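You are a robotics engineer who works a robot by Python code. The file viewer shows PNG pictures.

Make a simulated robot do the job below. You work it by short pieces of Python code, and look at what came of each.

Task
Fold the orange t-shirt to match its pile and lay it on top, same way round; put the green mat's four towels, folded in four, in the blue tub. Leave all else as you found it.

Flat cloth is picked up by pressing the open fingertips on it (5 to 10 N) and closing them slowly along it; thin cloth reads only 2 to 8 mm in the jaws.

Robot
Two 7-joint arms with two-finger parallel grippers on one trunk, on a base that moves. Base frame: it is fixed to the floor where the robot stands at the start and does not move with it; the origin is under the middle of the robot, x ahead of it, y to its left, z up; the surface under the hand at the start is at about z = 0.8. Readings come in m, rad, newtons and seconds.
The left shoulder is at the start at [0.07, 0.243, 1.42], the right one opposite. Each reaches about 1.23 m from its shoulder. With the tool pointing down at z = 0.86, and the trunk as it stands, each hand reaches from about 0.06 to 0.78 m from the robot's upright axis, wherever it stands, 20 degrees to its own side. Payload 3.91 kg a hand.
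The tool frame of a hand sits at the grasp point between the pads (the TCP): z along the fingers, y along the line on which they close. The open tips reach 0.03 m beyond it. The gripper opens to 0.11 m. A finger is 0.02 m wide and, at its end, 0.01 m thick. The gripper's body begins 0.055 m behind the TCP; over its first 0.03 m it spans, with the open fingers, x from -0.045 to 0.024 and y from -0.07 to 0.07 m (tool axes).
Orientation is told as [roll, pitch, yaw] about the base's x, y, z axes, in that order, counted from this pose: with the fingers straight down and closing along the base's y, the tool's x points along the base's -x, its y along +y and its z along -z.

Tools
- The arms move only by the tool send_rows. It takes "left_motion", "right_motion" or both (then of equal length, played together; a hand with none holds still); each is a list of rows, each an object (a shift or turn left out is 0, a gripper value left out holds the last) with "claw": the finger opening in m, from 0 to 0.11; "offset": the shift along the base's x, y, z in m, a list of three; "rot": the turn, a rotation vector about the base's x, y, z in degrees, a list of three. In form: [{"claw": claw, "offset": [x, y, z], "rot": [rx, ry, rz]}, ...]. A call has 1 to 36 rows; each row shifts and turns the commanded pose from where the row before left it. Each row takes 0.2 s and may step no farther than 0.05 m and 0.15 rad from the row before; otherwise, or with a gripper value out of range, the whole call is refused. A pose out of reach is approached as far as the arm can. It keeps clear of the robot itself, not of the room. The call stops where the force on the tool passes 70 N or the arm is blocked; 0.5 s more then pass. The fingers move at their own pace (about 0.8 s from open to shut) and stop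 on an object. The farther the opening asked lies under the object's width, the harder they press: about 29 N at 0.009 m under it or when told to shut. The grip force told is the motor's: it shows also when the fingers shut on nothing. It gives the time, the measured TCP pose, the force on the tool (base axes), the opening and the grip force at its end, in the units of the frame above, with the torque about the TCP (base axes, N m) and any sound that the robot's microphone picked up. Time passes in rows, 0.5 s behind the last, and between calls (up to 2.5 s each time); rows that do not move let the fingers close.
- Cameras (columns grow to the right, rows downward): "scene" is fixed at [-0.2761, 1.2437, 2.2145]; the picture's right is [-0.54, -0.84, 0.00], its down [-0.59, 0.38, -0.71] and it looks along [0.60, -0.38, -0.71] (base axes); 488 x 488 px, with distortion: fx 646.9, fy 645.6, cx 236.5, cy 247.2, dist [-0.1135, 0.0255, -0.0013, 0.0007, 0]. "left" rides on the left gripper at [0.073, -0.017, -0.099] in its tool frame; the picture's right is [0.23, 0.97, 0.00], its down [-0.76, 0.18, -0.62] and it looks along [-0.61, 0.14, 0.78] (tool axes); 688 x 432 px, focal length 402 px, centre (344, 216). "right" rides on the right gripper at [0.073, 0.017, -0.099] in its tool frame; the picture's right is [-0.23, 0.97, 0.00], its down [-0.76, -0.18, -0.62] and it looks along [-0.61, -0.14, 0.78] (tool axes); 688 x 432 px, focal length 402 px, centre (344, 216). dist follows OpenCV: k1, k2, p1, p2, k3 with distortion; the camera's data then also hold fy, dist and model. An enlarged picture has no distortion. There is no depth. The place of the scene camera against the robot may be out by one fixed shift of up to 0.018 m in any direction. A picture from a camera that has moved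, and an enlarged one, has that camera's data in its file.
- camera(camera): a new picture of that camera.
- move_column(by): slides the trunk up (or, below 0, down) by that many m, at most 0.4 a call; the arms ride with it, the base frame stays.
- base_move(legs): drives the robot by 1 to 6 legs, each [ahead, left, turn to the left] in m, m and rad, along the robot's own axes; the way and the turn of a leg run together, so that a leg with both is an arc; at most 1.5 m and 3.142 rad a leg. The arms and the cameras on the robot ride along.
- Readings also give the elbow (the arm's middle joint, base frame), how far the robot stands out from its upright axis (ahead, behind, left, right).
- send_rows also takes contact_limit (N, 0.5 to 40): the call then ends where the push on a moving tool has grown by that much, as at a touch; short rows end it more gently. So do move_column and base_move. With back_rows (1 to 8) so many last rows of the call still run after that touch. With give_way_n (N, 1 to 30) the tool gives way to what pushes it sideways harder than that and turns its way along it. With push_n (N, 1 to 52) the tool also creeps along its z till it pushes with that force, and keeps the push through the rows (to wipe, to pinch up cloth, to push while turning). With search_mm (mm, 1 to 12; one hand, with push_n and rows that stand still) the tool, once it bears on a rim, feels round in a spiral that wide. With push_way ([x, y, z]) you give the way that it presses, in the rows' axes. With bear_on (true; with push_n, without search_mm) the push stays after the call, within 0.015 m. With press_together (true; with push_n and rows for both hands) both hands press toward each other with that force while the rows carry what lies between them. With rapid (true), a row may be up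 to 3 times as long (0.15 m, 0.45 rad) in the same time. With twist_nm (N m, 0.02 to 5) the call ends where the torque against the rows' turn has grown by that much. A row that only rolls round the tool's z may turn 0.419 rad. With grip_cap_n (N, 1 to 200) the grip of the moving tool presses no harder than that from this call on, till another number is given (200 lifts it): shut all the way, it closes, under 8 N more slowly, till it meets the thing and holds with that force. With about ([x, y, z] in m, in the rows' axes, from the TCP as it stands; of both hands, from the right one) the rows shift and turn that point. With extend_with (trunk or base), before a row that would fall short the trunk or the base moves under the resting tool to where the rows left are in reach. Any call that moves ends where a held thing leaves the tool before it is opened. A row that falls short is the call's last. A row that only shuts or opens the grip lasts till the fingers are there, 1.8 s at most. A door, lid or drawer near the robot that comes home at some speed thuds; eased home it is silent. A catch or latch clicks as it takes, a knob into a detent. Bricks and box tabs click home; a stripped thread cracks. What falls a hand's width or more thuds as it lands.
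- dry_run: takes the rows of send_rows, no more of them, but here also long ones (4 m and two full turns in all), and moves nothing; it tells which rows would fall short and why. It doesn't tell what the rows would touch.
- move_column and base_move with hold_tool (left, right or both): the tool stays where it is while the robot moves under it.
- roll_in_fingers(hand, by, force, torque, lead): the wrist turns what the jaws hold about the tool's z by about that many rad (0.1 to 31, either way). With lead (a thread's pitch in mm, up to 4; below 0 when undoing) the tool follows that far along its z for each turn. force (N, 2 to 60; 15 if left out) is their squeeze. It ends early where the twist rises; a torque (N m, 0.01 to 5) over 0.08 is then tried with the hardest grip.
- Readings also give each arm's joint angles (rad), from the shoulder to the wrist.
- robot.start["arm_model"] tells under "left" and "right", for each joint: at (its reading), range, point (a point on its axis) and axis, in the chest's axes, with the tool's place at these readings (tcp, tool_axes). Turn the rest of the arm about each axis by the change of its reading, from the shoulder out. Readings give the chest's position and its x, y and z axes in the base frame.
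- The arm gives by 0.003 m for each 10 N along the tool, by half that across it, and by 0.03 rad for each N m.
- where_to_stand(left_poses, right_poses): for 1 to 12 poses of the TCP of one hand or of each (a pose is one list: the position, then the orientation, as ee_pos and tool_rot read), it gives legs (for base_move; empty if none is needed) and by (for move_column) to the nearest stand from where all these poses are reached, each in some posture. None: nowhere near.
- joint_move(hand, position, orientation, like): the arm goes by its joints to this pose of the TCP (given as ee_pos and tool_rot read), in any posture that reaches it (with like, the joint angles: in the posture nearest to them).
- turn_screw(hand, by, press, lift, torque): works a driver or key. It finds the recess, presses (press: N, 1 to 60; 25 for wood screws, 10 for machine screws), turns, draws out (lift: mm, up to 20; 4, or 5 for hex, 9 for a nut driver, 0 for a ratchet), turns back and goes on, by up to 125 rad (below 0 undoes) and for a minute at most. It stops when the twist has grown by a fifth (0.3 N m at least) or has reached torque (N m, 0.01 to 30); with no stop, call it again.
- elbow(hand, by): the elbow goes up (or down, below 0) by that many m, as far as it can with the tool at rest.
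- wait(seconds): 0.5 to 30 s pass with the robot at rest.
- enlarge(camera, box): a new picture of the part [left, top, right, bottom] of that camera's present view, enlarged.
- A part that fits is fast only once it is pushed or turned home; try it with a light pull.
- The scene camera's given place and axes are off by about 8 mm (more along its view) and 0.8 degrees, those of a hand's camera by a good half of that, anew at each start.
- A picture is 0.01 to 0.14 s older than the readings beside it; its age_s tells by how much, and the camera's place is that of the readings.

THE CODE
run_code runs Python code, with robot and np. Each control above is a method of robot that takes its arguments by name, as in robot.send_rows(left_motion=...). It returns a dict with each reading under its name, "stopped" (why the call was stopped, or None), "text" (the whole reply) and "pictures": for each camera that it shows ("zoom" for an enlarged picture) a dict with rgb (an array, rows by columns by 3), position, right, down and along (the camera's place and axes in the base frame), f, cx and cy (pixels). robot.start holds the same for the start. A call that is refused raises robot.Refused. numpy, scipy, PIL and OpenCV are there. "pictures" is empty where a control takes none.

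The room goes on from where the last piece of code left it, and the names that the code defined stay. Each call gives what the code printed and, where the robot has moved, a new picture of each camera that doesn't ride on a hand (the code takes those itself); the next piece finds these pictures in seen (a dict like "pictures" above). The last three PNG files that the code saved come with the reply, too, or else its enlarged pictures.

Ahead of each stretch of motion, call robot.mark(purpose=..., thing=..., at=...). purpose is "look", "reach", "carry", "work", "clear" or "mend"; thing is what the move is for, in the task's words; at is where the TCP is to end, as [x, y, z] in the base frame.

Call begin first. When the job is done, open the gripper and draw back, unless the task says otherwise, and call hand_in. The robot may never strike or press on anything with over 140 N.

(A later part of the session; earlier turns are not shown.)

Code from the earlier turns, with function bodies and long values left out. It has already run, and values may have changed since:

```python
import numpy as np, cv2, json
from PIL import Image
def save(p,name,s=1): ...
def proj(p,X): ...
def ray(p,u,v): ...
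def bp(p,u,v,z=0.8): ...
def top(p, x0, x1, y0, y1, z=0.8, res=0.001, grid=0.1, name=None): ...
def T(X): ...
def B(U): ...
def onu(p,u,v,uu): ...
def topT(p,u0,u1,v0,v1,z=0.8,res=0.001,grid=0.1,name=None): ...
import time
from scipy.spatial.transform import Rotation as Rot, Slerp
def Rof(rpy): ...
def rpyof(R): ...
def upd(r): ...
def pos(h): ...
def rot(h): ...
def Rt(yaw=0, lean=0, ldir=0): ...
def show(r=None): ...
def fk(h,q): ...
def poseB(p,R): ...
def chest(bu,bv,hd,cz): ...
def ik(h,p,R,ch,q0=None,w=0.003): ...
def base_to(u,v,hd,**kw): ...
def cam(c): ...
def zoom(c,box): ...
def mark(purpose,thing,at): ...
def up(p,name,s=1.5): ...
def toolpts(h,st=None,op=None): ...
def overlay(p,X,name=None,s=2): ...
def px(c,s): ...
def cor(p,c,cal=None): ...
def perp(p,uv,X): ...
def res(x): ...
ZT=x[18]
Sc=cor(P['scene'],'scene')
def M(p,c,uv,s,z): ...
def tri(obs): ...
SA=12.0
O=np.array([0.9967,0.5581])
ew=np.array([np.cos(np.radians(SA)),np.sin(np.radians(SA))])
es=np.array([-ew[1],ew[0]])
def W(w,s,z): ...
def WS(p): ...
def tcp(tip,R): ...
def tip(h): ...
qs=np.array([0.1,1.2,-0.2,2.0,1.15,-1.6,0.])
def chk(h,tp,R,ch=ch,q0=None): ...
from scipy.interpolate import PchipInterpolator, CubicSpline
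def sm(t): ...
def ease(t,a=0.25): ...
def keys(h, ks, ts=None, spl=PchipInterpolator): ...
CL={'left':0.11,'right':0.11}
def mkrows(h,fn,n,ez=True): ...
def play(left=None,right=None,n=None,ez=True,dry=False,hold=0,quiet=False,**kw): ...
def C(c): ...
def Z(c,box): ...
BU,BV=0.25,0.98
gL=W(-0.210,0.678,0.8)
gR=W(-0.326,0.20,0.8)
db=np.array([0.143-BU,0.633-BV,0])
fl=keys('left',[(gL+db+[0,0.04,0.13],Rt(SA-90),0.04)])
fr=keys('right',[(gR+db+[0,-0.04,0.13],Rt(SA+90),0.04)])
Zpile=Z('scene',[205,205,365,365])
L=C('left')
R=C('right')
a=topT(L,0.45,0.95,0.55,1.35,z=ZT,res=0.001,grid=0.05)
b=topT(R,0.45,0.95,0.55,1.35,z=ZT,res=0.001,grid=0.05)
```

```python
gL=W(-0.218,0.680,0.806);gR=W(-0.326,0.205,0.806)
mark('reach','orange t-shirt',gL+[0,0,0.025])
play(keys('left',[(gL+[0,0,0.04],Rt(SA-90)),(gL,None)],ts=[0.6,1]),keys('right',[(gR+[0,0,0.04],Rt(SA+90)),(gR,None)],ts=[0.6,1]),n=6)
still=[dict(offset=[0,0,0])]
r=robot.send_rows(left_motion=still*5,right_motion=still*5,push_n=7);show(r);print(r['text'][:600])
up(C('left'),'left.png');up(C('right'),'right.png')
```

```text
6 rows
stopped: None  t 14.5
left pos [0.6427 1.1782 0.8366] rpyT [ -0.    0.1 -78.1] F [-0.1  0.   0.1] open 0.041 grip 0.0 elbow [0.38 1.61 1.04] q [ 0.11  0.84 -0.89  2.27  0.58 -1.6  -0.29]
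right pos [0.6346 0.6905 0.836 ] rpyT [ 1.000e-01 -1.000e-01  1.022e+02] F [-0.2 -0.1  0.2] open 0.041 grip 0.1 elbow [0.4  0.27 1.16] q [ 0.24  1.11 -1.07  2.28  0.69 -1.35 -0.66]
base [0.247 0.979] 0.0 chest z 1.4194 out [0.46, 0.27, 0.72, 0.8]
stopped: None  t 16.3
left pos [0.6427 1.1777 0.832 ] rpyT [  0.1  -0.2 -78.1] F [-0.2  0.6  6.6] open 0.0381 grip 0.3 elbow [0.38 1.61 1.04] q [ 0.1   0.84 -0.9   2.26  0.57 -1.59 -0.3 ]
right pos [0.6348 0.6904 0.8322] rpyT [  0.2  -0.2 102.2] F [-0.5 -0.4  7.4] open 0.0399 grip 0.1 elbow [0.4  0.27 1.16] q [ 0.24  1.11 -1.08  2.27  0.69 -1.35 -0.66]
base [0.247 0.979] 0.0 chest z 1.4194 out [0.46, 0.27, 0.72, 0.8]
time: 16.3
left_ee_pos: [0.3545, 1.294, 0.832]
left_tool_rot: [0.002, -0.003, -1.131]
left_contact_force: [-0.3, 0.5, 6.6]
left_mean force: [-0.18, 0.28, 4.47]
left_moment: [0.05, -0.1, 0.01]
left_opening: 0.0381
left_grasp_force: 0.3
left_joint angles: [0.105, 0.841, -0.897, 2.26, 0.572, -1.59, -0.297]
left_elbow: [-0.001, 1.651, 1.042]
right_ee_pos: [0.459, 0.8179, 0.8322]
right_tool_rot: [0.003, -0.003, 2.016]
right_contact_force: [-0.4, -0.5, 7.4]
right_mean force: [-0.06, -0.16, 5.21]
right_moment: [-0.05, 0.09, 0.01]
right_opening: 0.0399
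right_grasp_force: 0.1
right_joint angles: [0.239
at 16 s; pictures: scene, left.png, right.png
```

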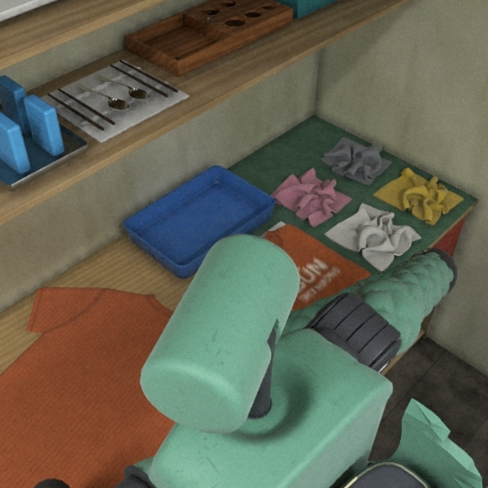

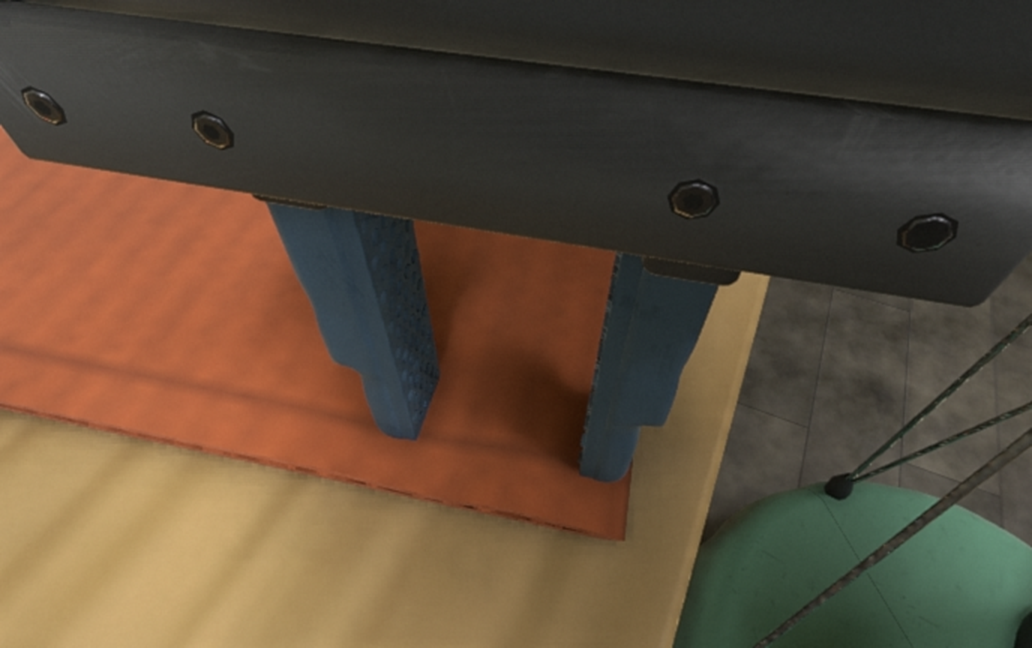

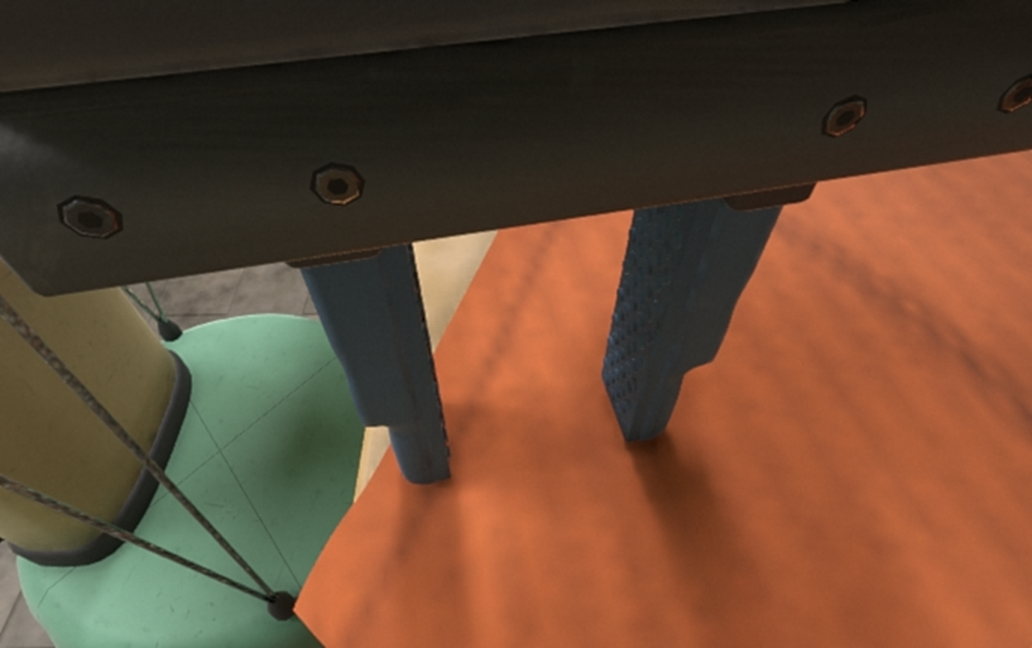

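```python
def pinch(dirs,op,push=7,pre=0,step=0.005):
    # dirs: hand -> 2D table direction in which the hand shifts while it closes (the finger on that side stays put)
    cs=list(np.arange(op-step,0.0049,-step))+[0.0]
    rows={}
    for h,d in dirs.items():
        rr=[dict(offset=[0,0,0])]*pre;c0=op
        for c in cs:
            dd=(c0-max(c,0.004))/2 if c0>0.004 else 0
            rr.append(dict(claw=float(round(c,4)),offset=[float(a) for a in B([d[0]*dd,d[1]*dd,0])]));c0=max(c,0.004)
        rows[h+'_motion']=rr+[dict(offset=[0,0,0])];CL[h]=0.0
    r=robot.send_rows(push_n=push,**rows);show(r);return r
def both(name='hands.png',s=1.2):
    global L,R
    L=C('left');R=C('right')
    im=np.hstack([L['rgb'][::-1,::-1],R['rgb'][::-1,::-1]])
    Image.fromarray(im).resize((int(im.shape[1]*s),int(im.shape[0]*s)),Image.LANCZOS).save(name)
show()
mark('work','orange t-shirt',pos('left')+np.r_[ew*0.018,0])
pinch({'left':ew,'right':ew},0.04)
both()
```

```text
left pos [0.6427 1.1777 0.832 ] rpyT [  0.1  -0.2 -78.1] F [-0.2  0.6  6.6] open 0.0381 grip 0.3 elbow [0.38 1.61 1.04] q [ 0.1   0.84 -0.9   2.26  0.57 -1.59 -0.3 ]
right pos [0.6348 0.6904 0.8322] rpyT [  0.2  -0.2 102.2] F [-0.5 -0.4  7.4] open 0.0399 grip 0.1 elbow [0.4  0.27 1.16] q [ 0.24  1.11 -1.08  2.27  0.69 -1.35 -0.66]
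base [0.247 0.979] 0.0 chest z 1.4194 out [0.46, 0.27, 0.72, 0.8]
stopped: None  t 23.2
left pos [0.66   1.1816 0.832 ] rpyT [ -0.    0.1 -78.1] F [-1.6  0.6  9.3] open 0.0065 grip 4.0 elbow [0.39 1.6  1.04] q [ 0.13  0.83 -0.89  2.24  0.6  -1.6  -0.31]
right pos [0.6525 0.6946 0.8323] rpyT [  0.2   0.2 102. ] F [-0.6 -1.4  6.1] open 0.0034 grip 28.8 elbow [0.41 0.27 1.15] q [ 0.26  1.08 -1.07  2.25  0.71 -1.37 -0.68]
base [0.247 0.979] 0.0 chest z 1.4194 out [0.47, 0.27, 0.72, 0.8]
at 23 s; pictures: scene, hands.png
```

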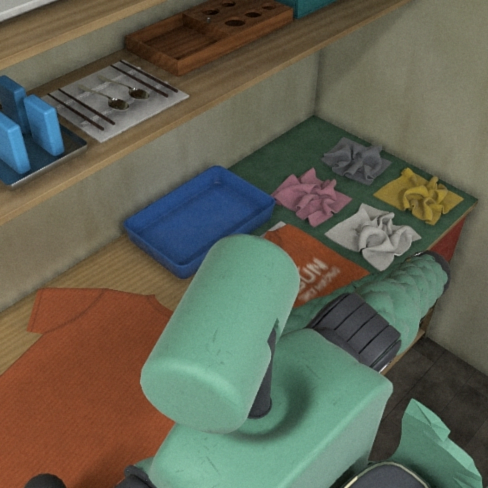

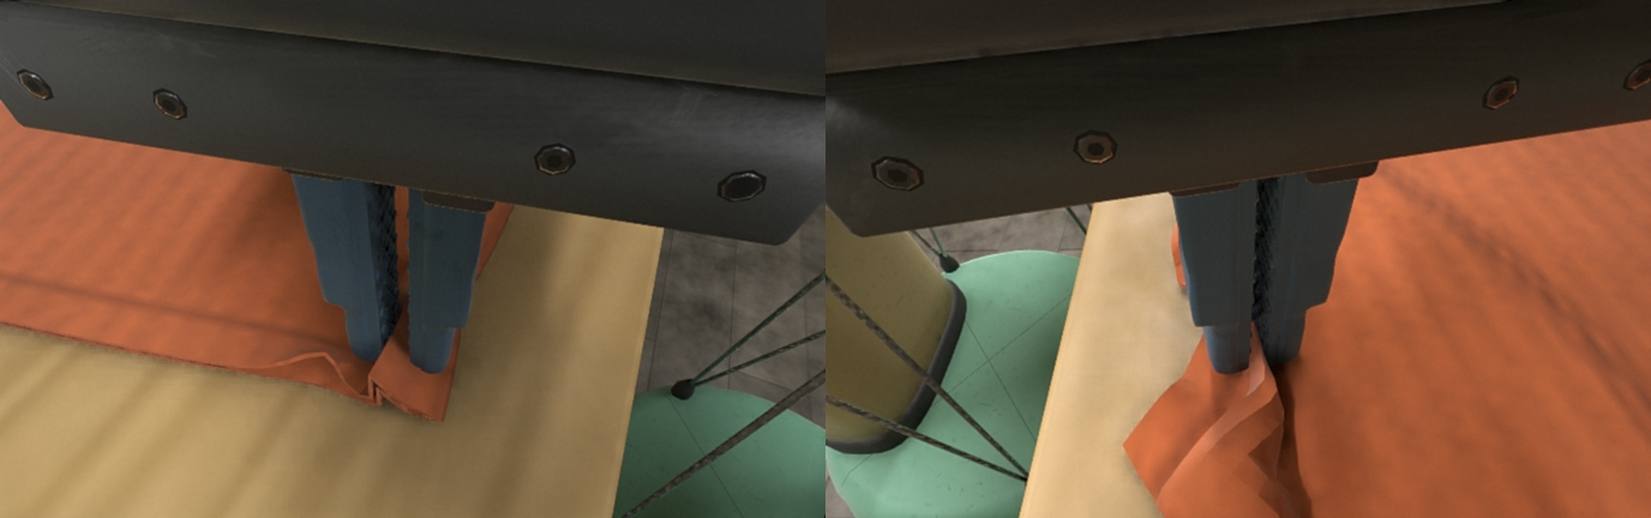

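```python
r=robot.camera(camera='left');print(r['text'][:700]);upd(r);show()
def zz(c,box):
    z=Z(c,box);return z['rgb'][::-1,::-1]
Image.fromarray(np.vstack([zz('left',[244,50,484,200]),zz('right',[204,20,444,170])])).save('z.png')
```

```text
taken
left pos [0.66   1.1816 0.832 ] rpyT [ -0.    0.1 -78.1] F [-1.6  0.6  9.3] open 0.0065 grip 4.0 elbow [0.39 1.6  1.04] q [ 0.13  0.83 -0.89  2.24  0.6  -1.6  -0.31]
right pos [0.6525 0.6946 0.8323] rpyT [  0.2   0.2 102. ] F [-0.6 -1.4  6.1] open 0.0034 grip 28.8 elbow [0.41 0.27 1.15] q [ 0.26  1.08 -1.07  2.25  0.71 -1.37 -0.68]
base [0.247 0.979] 0.0 chest z 1.4194 out [0.47, 0.27, 0.72, 0.8]
at 23 s; pictures: z.png
```

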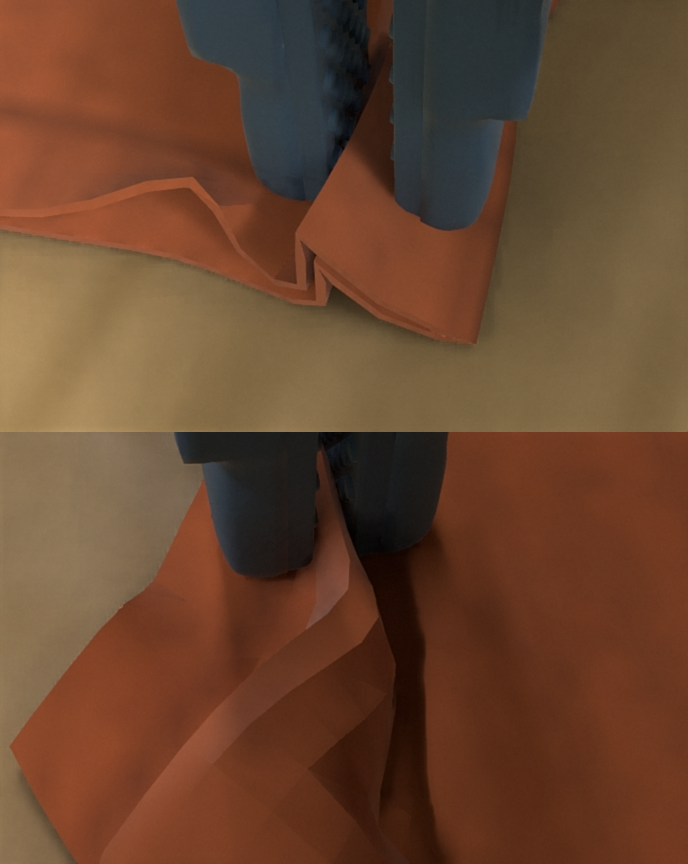

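```python
def arc(p0,p1,R0_,R1_,hgt,bow=np.zeros(3),pw=1.2):
    p0=np.array(p0);p1=np.array(p1);sl=Slerp([0,1],Rot.from_matrix([R0_,R1_]))
    def fn(t):
        t=float(np.clip(t,0,1));g=0.6*(1-np.cos(np.pi*t))/2+0.4*t
        p=p0+(p1-p0)*g+np.array([0,0,hgt*max(np.sin(np.pi*t),0)**pw])+bow*np.sin(np.pi*t)
        return p,sl(t).as_matrix(),None
    return fn
def part(fn,a,b): return lambda t: fn(a+(b-a)*t)
print(WS(tip('left')),WS(tip('right')))
aL=arc(tip('left'),W(-0.072,0.686,0.819),rot('left'),Rt(SA-90,42,SA),0.045)
aR=arc(tip('right'),W(0.028,0.203,0.819),rot('right'),Rt(SA+90,32,SA),0.135)
play(aL,aR,n=16,dry=True)
mark('work','orange t-shirt',tcp(*aL(1)[:2]))
t=time.time()
play(part(aL,0,0.5),part(aR,0,0.5),n=9);print(time.time()-t)
both()
```

```text
[-0.19970081  0.67988957] [-0.3084149   0.20501359]
16 every row is in reach
9 rows
stopped: None  t 26.1
left pos [0.7324 1.2007 0.8809] rpyT [-20.8   0.1 -77.9] F [-0.  -0.5  0.5] open 0.0041 grip 29.1 elbow [0.47 1.6  1.06] q [ 0.33  0.82 -0.84  2.08  1.11 -1.78 -0.39]
right pos [0.826  0.7291 0.9713] rpyT [ 15.7   0.  101.8] F [-0.3  0.1 -0.1] open 0.0034 grip 29.1 elbow [0.57 0.34 1.16] q [ 0.72  0.9  -1.06  2.04  1.23 -1.8  -0.75]
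base [0.247 0.979] 0.0 chest z 1.4202 out [0.69, 0.27, 0.71, 0.74]
76.28646302223206
at 26 s; pictures: scene, hands.png
```

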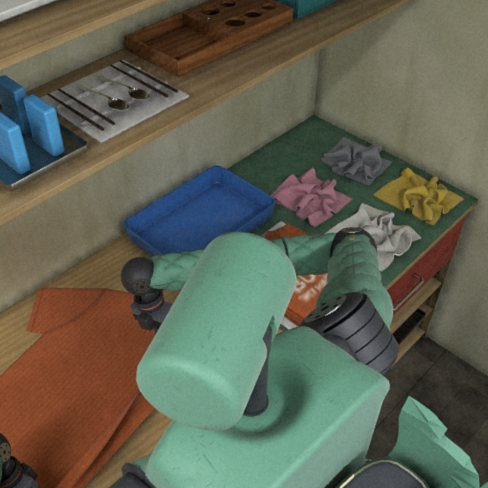

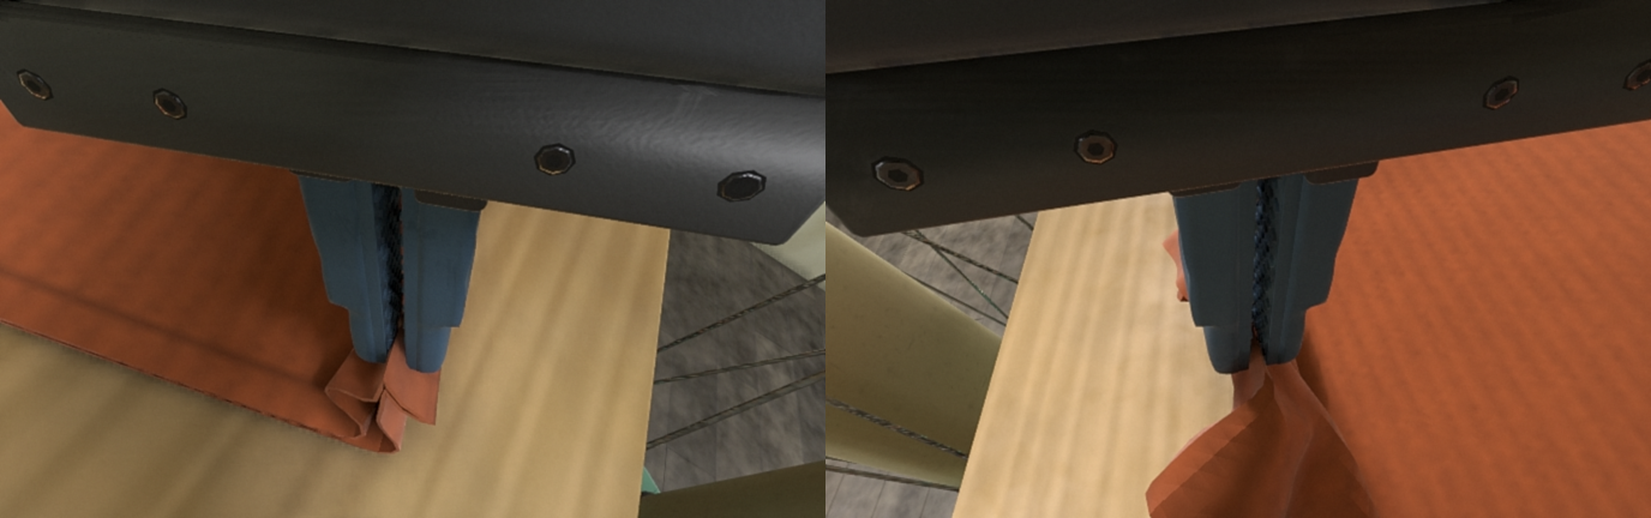

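```python
play(part(aL,0.5,1),part(aR,0.5,1),n=9)
both()
save(Z('scene',[0,280,208,488]),'z.png',2)
```

```text
9 rows
stopped: None  t 29.5
left pos [0.8031 1.2177 0.8405] rpyT [-41.9  -0.2 -78.1] F [-0.2 -0.3  0.4] open 0.0041 grip 29.3 elbow [0.56 1.58 1.1 ] q [ 0.61  0.78 -1.09  1.71  1.52 -1.78 -0.53]
right pos [0.9971 0.766  0.8447] rpyT [ 3.22e+01 -1.00e-01  1.02e+02] F [-0.1  0.  -0.4] open 0.0032 grip 28.9 elbow [0.71 0.49 1.14] q [ 0.92  0.55 -1.29  1.31  1.34 -1.84 -1.04]
base [0.247 0.979] 0.0 chest z 1.4199 out [0.92, 0.27, 0.7, 0.59]
at 30 s; pictures: scene, hands.png, z.png
```

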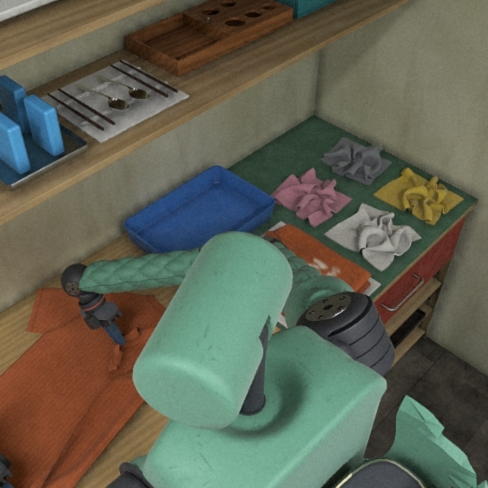

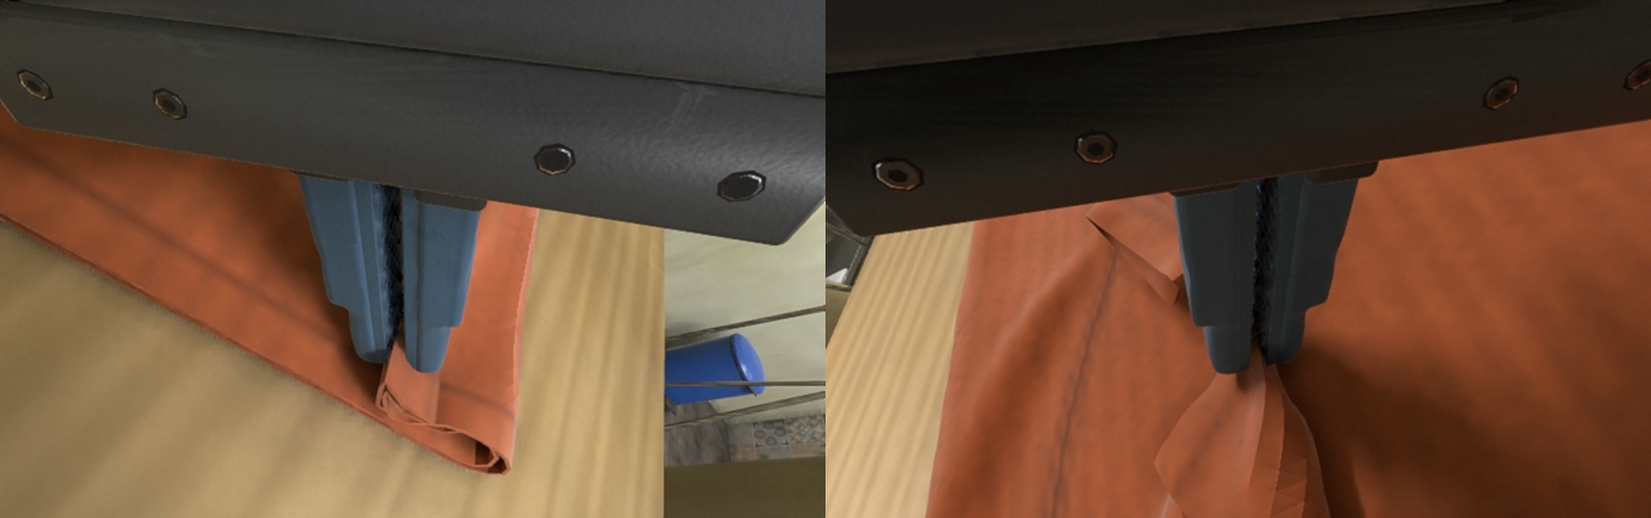

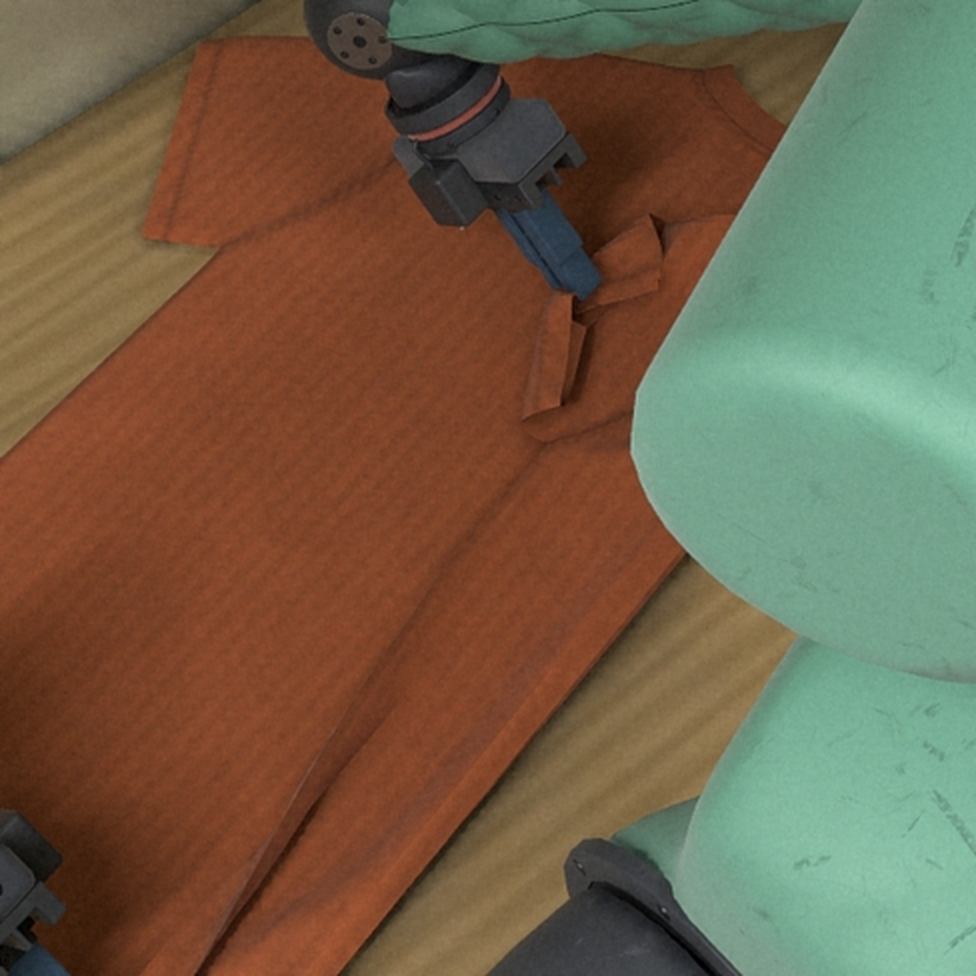

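```python
def topS(p,w0,w1,s0,s1,z=0.803,res=0.001,grid=0.05,lines=()):
    ws=np.arange(w1,w0,-res);ss=np.arange(s1,s0,-res)
    Wm,Sm=np.meshgrid(ws,ss,indexing='ij')
    U=O+Wm[...,None]*ew+Sm[...,None]*es
    uv=proj(p,B(np.concatenate([U,np.full(U.shape[:2]+(1,),z)],-1))).astype(np.float32)
    im=np.ascontiguousarray(cv2.remap(p['rgb'],uv[...,0],uv[...,1],cv2.INTER_CUBIC));ov=im.copy()
    gu=np.arange(np.ceil(w0/grid)*grid,w1,grid);gv=np.arange(np.ceil(s0/grid)*grid,s1,grid)
    for g in gu:r=int(round((w1-g)/res));cv2.line(ov,(0,r),(im.shape[1],r),(255,255,255),1)
    for g in gv:c=int(round((s1-g)/res));cv2.line(ov,(c,0),(c,im.shape[0]),(255,255,255),1)
    for g in lines:r=int(round((w1-g)/res));cv2.line(ov,(0,r),(im.shape[1],r),(0,255,255),1)
    im=cv2.addWeighted(ov,0.25,im,0.75,0)
    for g in gu:cv2.putText(im,'%.2f'%g,(2,int(round((w1-g)/res))-2),0,0.4,(255,255,0),1)
    for g in gv:cv2.putText(im,'%.2f'%g,(int(round((s1-g)/res))+2,12),0,0.4,(0,255,255),1)
    return im
Zs=Z('scene',[0,270,218,488])
Image.fromarray(np.vstack([topS(p,-0.22,0.12,-0.05,0.8,res=0.0008,lines=(-0.135,)) for p in(Zs,L,R)])).save('top.png')
```

```text
at 30 s; pictures: top.png
```

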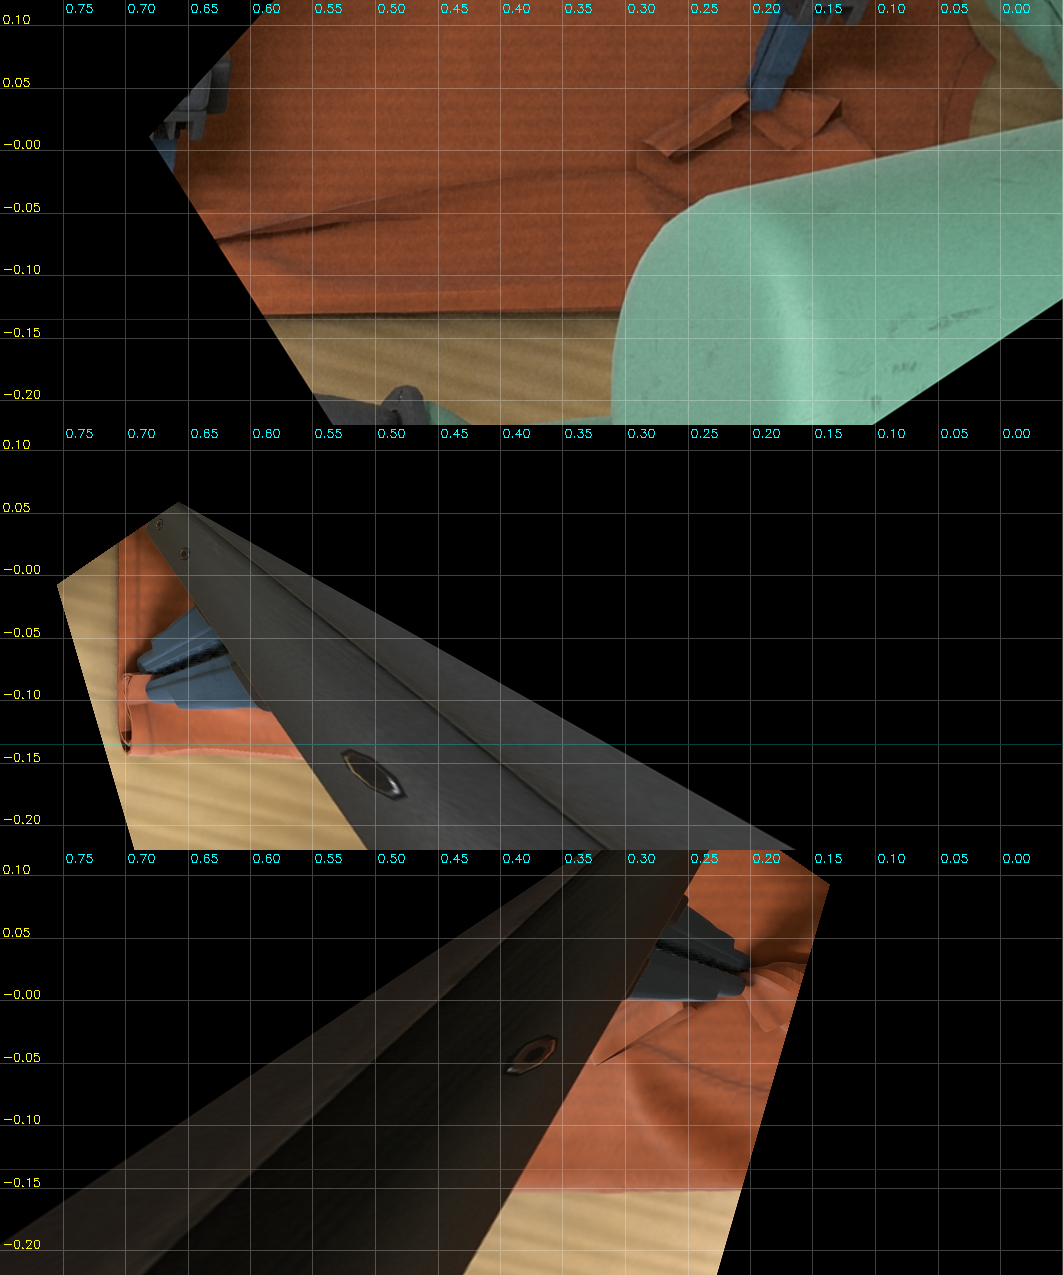

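```python
def upper(h):
    y=rot(h)[:,1];return y if y[2]>0 else -y
mark('clear','orange t-shirt',pos('left')+upper('left')*0.018)
play(keys('left',[(tip('left')+upper('left')*0.018,None,0.04)]),keys('right',[(tip('right')+upper('right')*0.018,None,0.04)]),n=3,ez=False)
both()
save(Z('scene',[0,280,208,488]),'z.png',2)
```

```text
3 rows
stopped: None  t 30.6
left pos [0.7902 1.2146 0.8533] rpyT [-41.9  -0.3 -78. ] F [-0.6 -0.2  0.3] open 0.0398 grip 0.0 elbow [0.56 1.59 1.1 ] q [ 0.6   0.8  -1.08  1.76  1.53 -1.78 -0.5 ]
right pos [0.9814 0.7621 0.8546] rpyT [ 32.3   0.  102. ] F [-0.   0.3  0. ] open 0.0398 grip 0.1 elbow [0.7  0.47 1.15] q [ 0.94  0.59 -1.32  1.37  1.37 -1.83 -1.  ]
base [0.247 0.979] 0.0 chest z 1.4186 out [0.9, 0.27, 0.7, 0.61]
at 31 s; pictures: scene, hands.png, z.png
```

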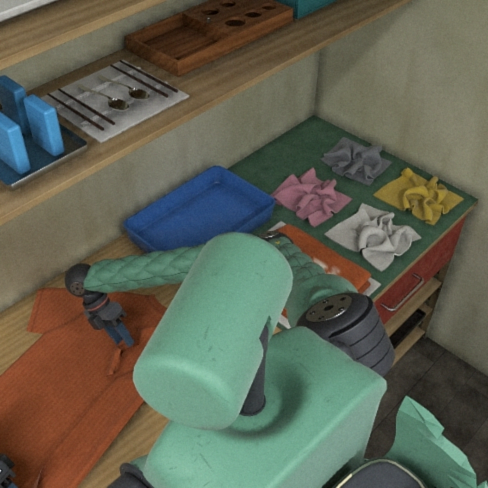

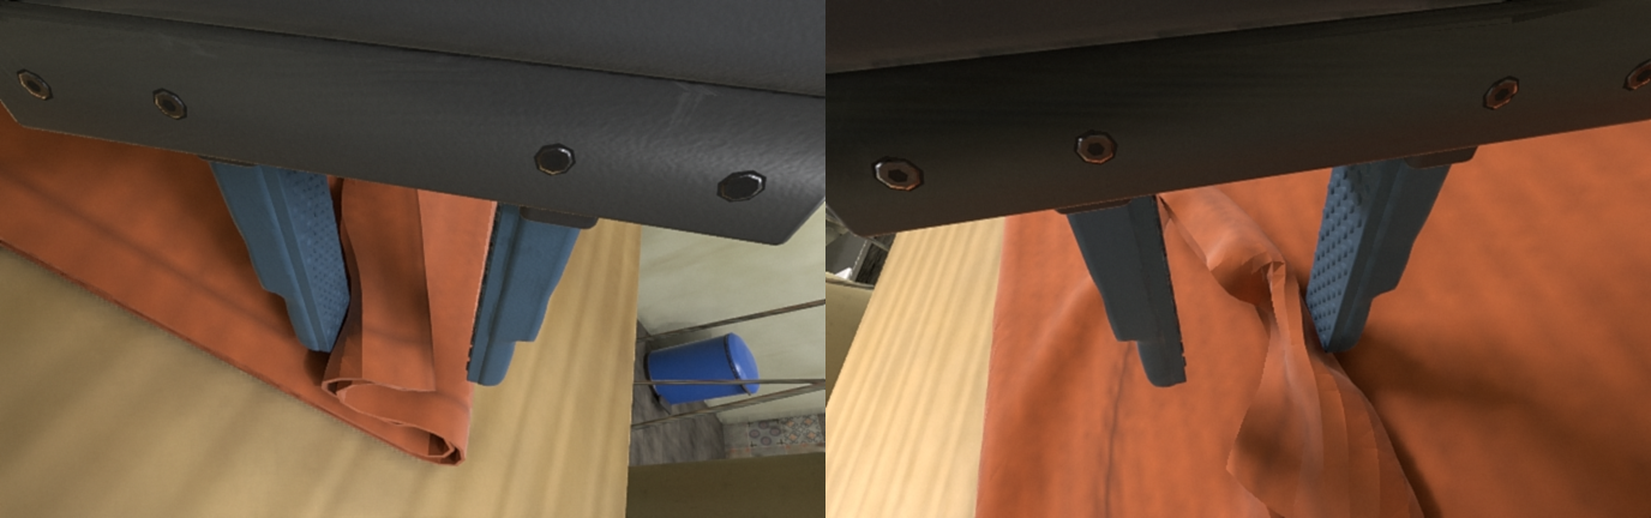

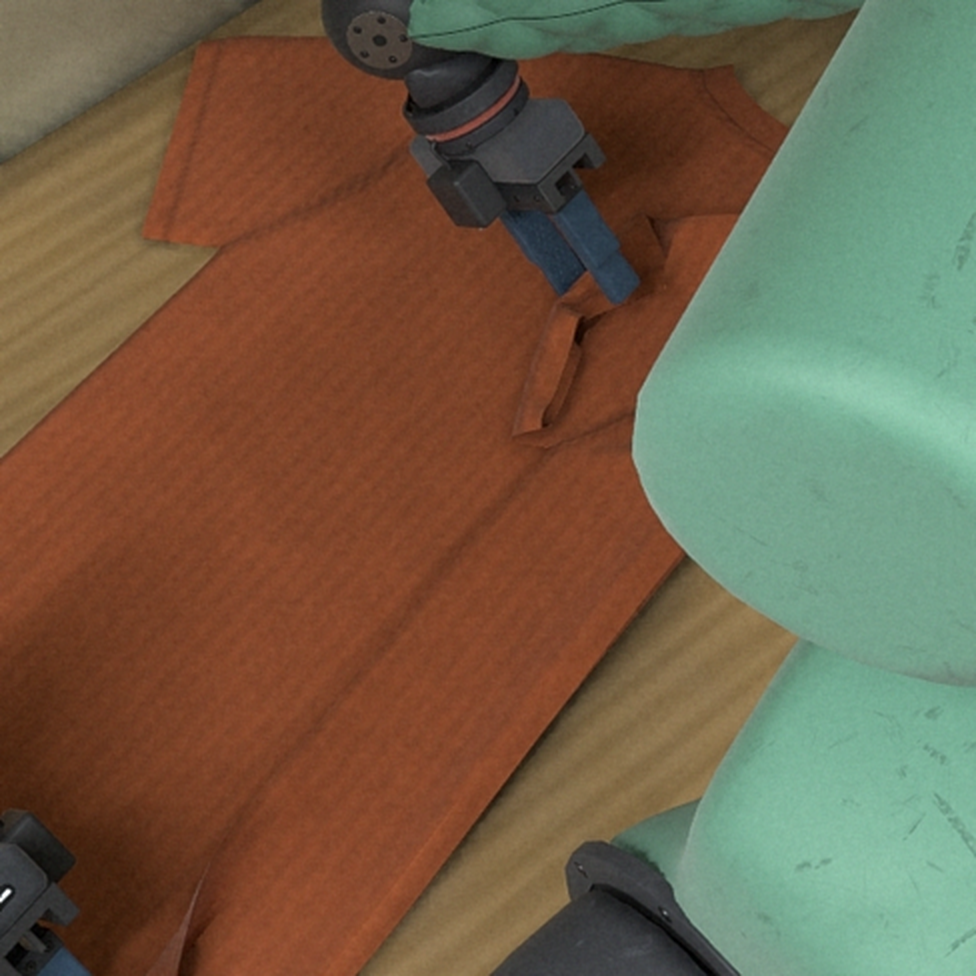

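```python
RL,RR=Rt(SA-90),Rt(SA+90)
fl=keys('left',[(W(-0.078,0.684,0.822),Rt(SA-90,8,SA),0.075),(W(-0.072,0.684,0.809),RL,0.075),(W(0.02,0.684,0.809),None,0.075),(W(0.13,0.684,0.845),None,0.05),(W(0.215,0.684,0.83),None,0.036)],ts=[0.27,0.38,0.66,0.84,1])
fr=keys('right',[(W(0.015,0.205,0.822),Rt(SA+90,6,SA),0.075),(W(0.021,0.205,0.8075),RR,0.075),(W(0.125,0.205,0.8075),None,0.075),(W(0.225,0.222,0.845),None,0.05),(W(0.305,0.232,0.83),None,0.036)],ts=[0.27,0.38,0.66,0.84,1])
play(fl,fr,n=20,ez=False,dry=True)
mark('work','orange t-shirt',W(0.02,0.684,0.839))
play(part(fl,0,0.66),part(fr,0,0.66),n=14,ez=False)
both()
save(Z('scene',[0,280,208,488]),'z.png',2)
```

```text
20 every row is in reach
14 rows
stopped: None  t 34.7
left pos [0.8745 1.2316 0.8391] rpyT [ -0.4  -0.1 -78.1] F [-0.1  0.3  0.5] open 0.0748 grip 0.0 elbow [0.55 1.61 1.12] q [ 0.61  0.86 -1.12  1.89  0.92 -1.45 -0.43]
right pos [1.0759 0.7848 0.8377] rpyT [1.000e-01 0.000e+00 1.022e+02] F [0.  0.1 0.1] open 0.0746 grip 0.0 elbow [0.7  0.47 1.14] q [ 0.92  0.6  -1.28  1.4   1.06 -1.38 -1.  ]
base [0.247 0.979] 0.0 chest z 1.4187 out [0.89, 0.27, 0.72, 0.61]
at 35 s; pictures: scene, hands.png, z.png
```

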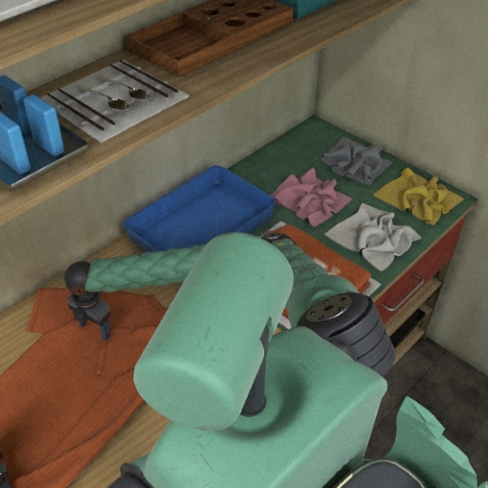

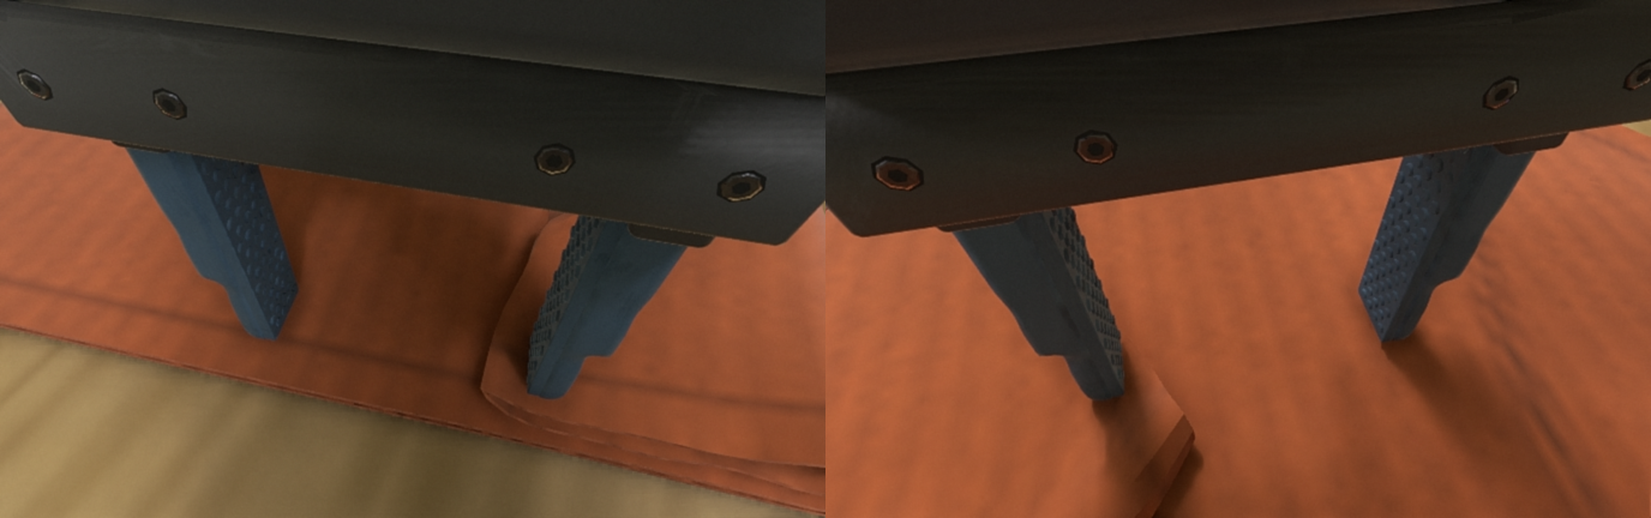

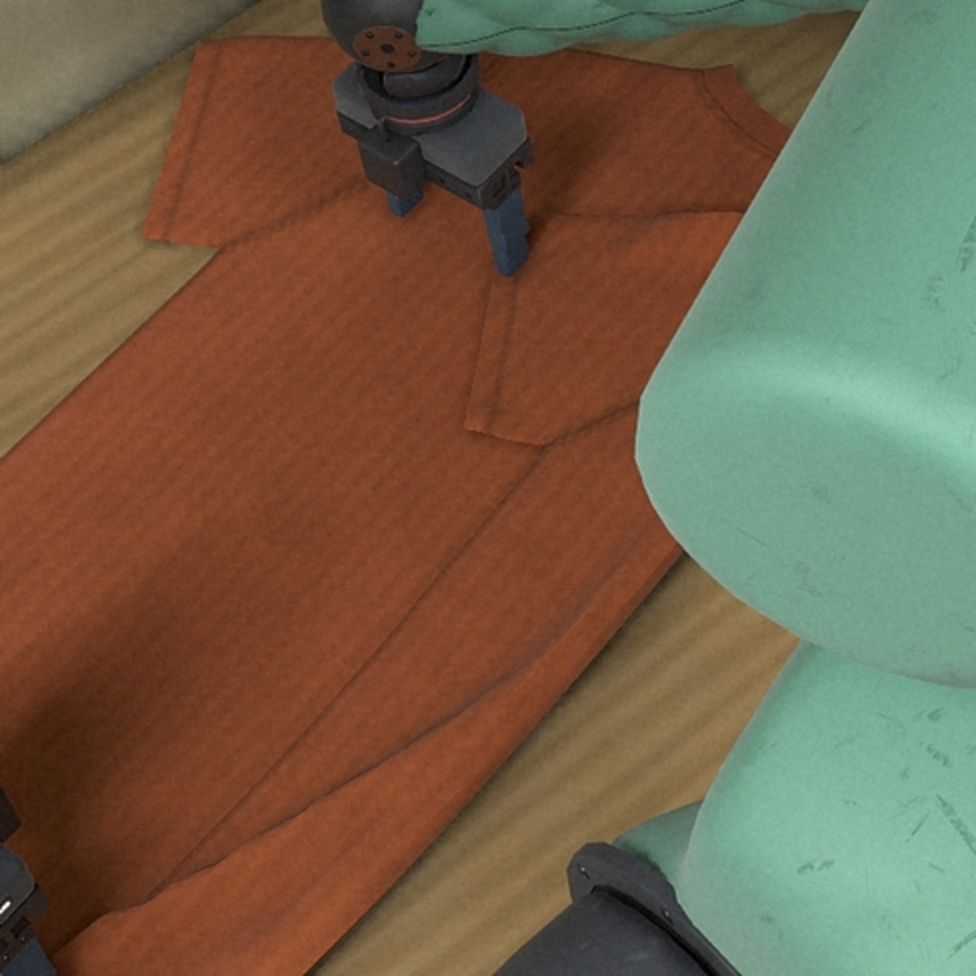

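```python
Zs=Z('scene',[0,270,218,488])
Image.fromarray(np.vstack([topS(p,-0.22,0.15,-0.05,0.8,res=0.0008,lines=(-0.135,)) for p in(Zs,L)])).save('top.png')
Image.fromarray(zz('left',[0,0,330,220])).resize((1376,864)).save('z.png')
save(Z('scene',[0,400,88,488]),'z2.png',2)
```

```text
at 35 s; pictures: top.png, z.png, z2.png
```

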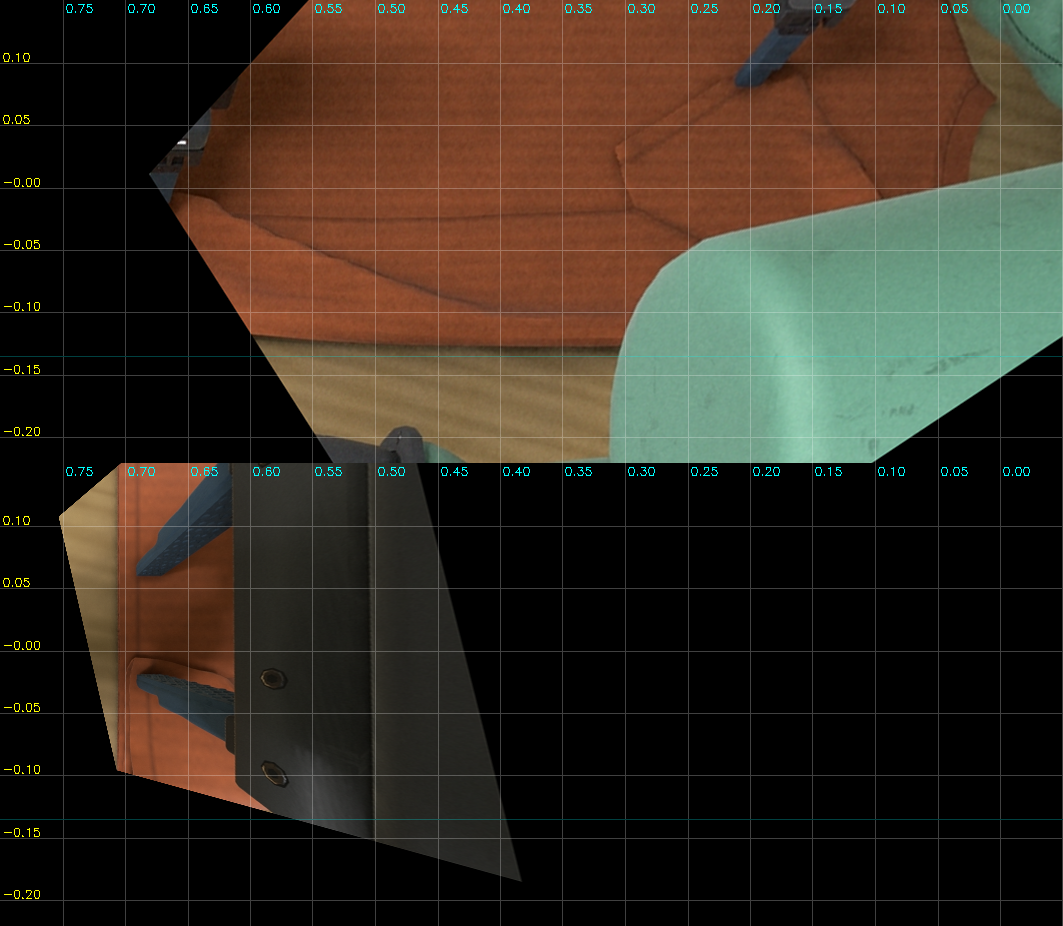

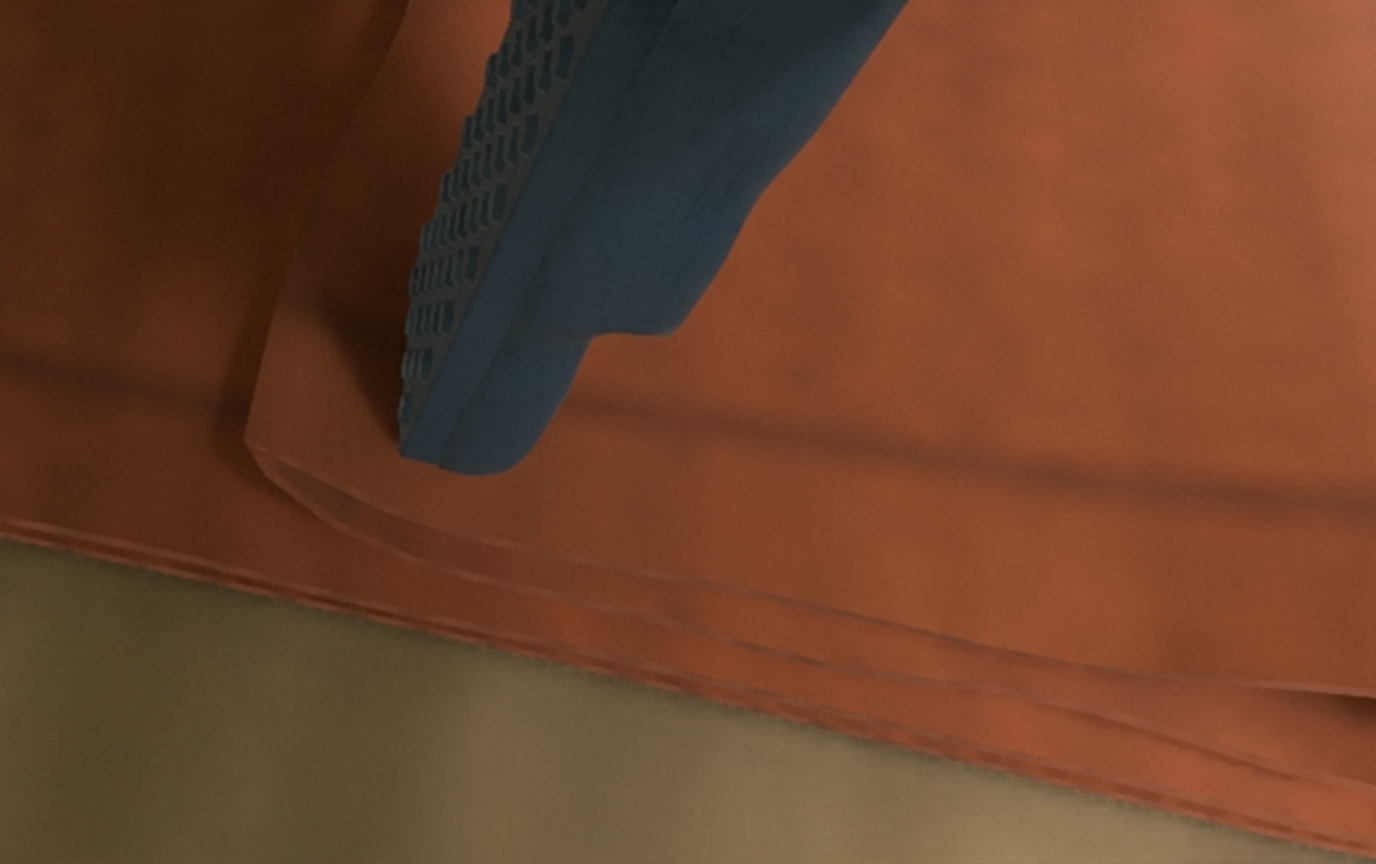

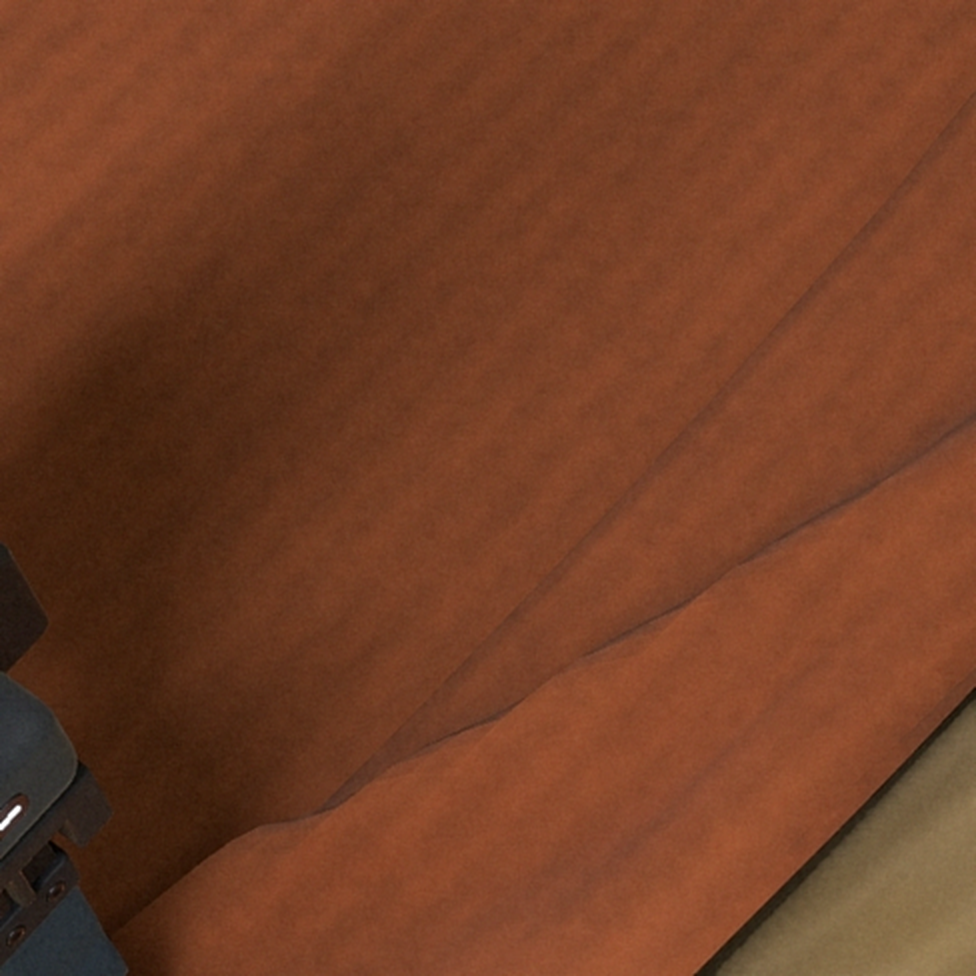

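```python
fl=keys('left',[(W(0.026,0.684,0.828),None,0.075),(W(0.12,0.69,0.86),None,0.05),(W(0.215,0.688,0.835),RL,0.038)],ts=[0.22,0.62,1])
fr=keys('right',[(W(0.135,0.205,0.826),None,0.075),(W(0.22,0.22,0.86),None,0.05),(W(0.305,0.226,0.835),RR,0.038)],ts=[0.22,0.62,1])
mark('reach','orange t-shirt',W(0.215,0.682,0.832))
play(fl,fr,n=8)
both()
Zs=Z('scene',[0,250,218,468])
Image.fromarray(np.vstack([topS(p,0.1,0.42,-0.05,0.8,res=0.0008) for p in(Zs,L,R)])).save('top.png')
```

```text
8 rows
stopped: None  t 37.0
left pos [1.0639 1.2751 0.8649] rpyT [ -0.2   0.2 -78.2] F [-0.1  0.1  0.2] open 0.0396 grip 0.1 elbow [0.64 1.55 1.13] q [ 0.8   0.7  -1.07  1.48  1.01 -1.47 -0.71]
right pos [1.2495 0.8423 0.8642] rpyT [ -0.2   0.  102.2] F [ 0.3 -0.4  0.1] open 0.0398 grip 0.0 elbow [0.79 0.64 1.18] q [ 1.08  0.25 -1.23  0.78  1.09 -1.36 -1.28]
base [0.247 0.979] 0.0 chest z 1.4187 out [1.06, 0.27, 0.67, 0.44]
at 37 s; pictures: scene, hands.png, top.png
```

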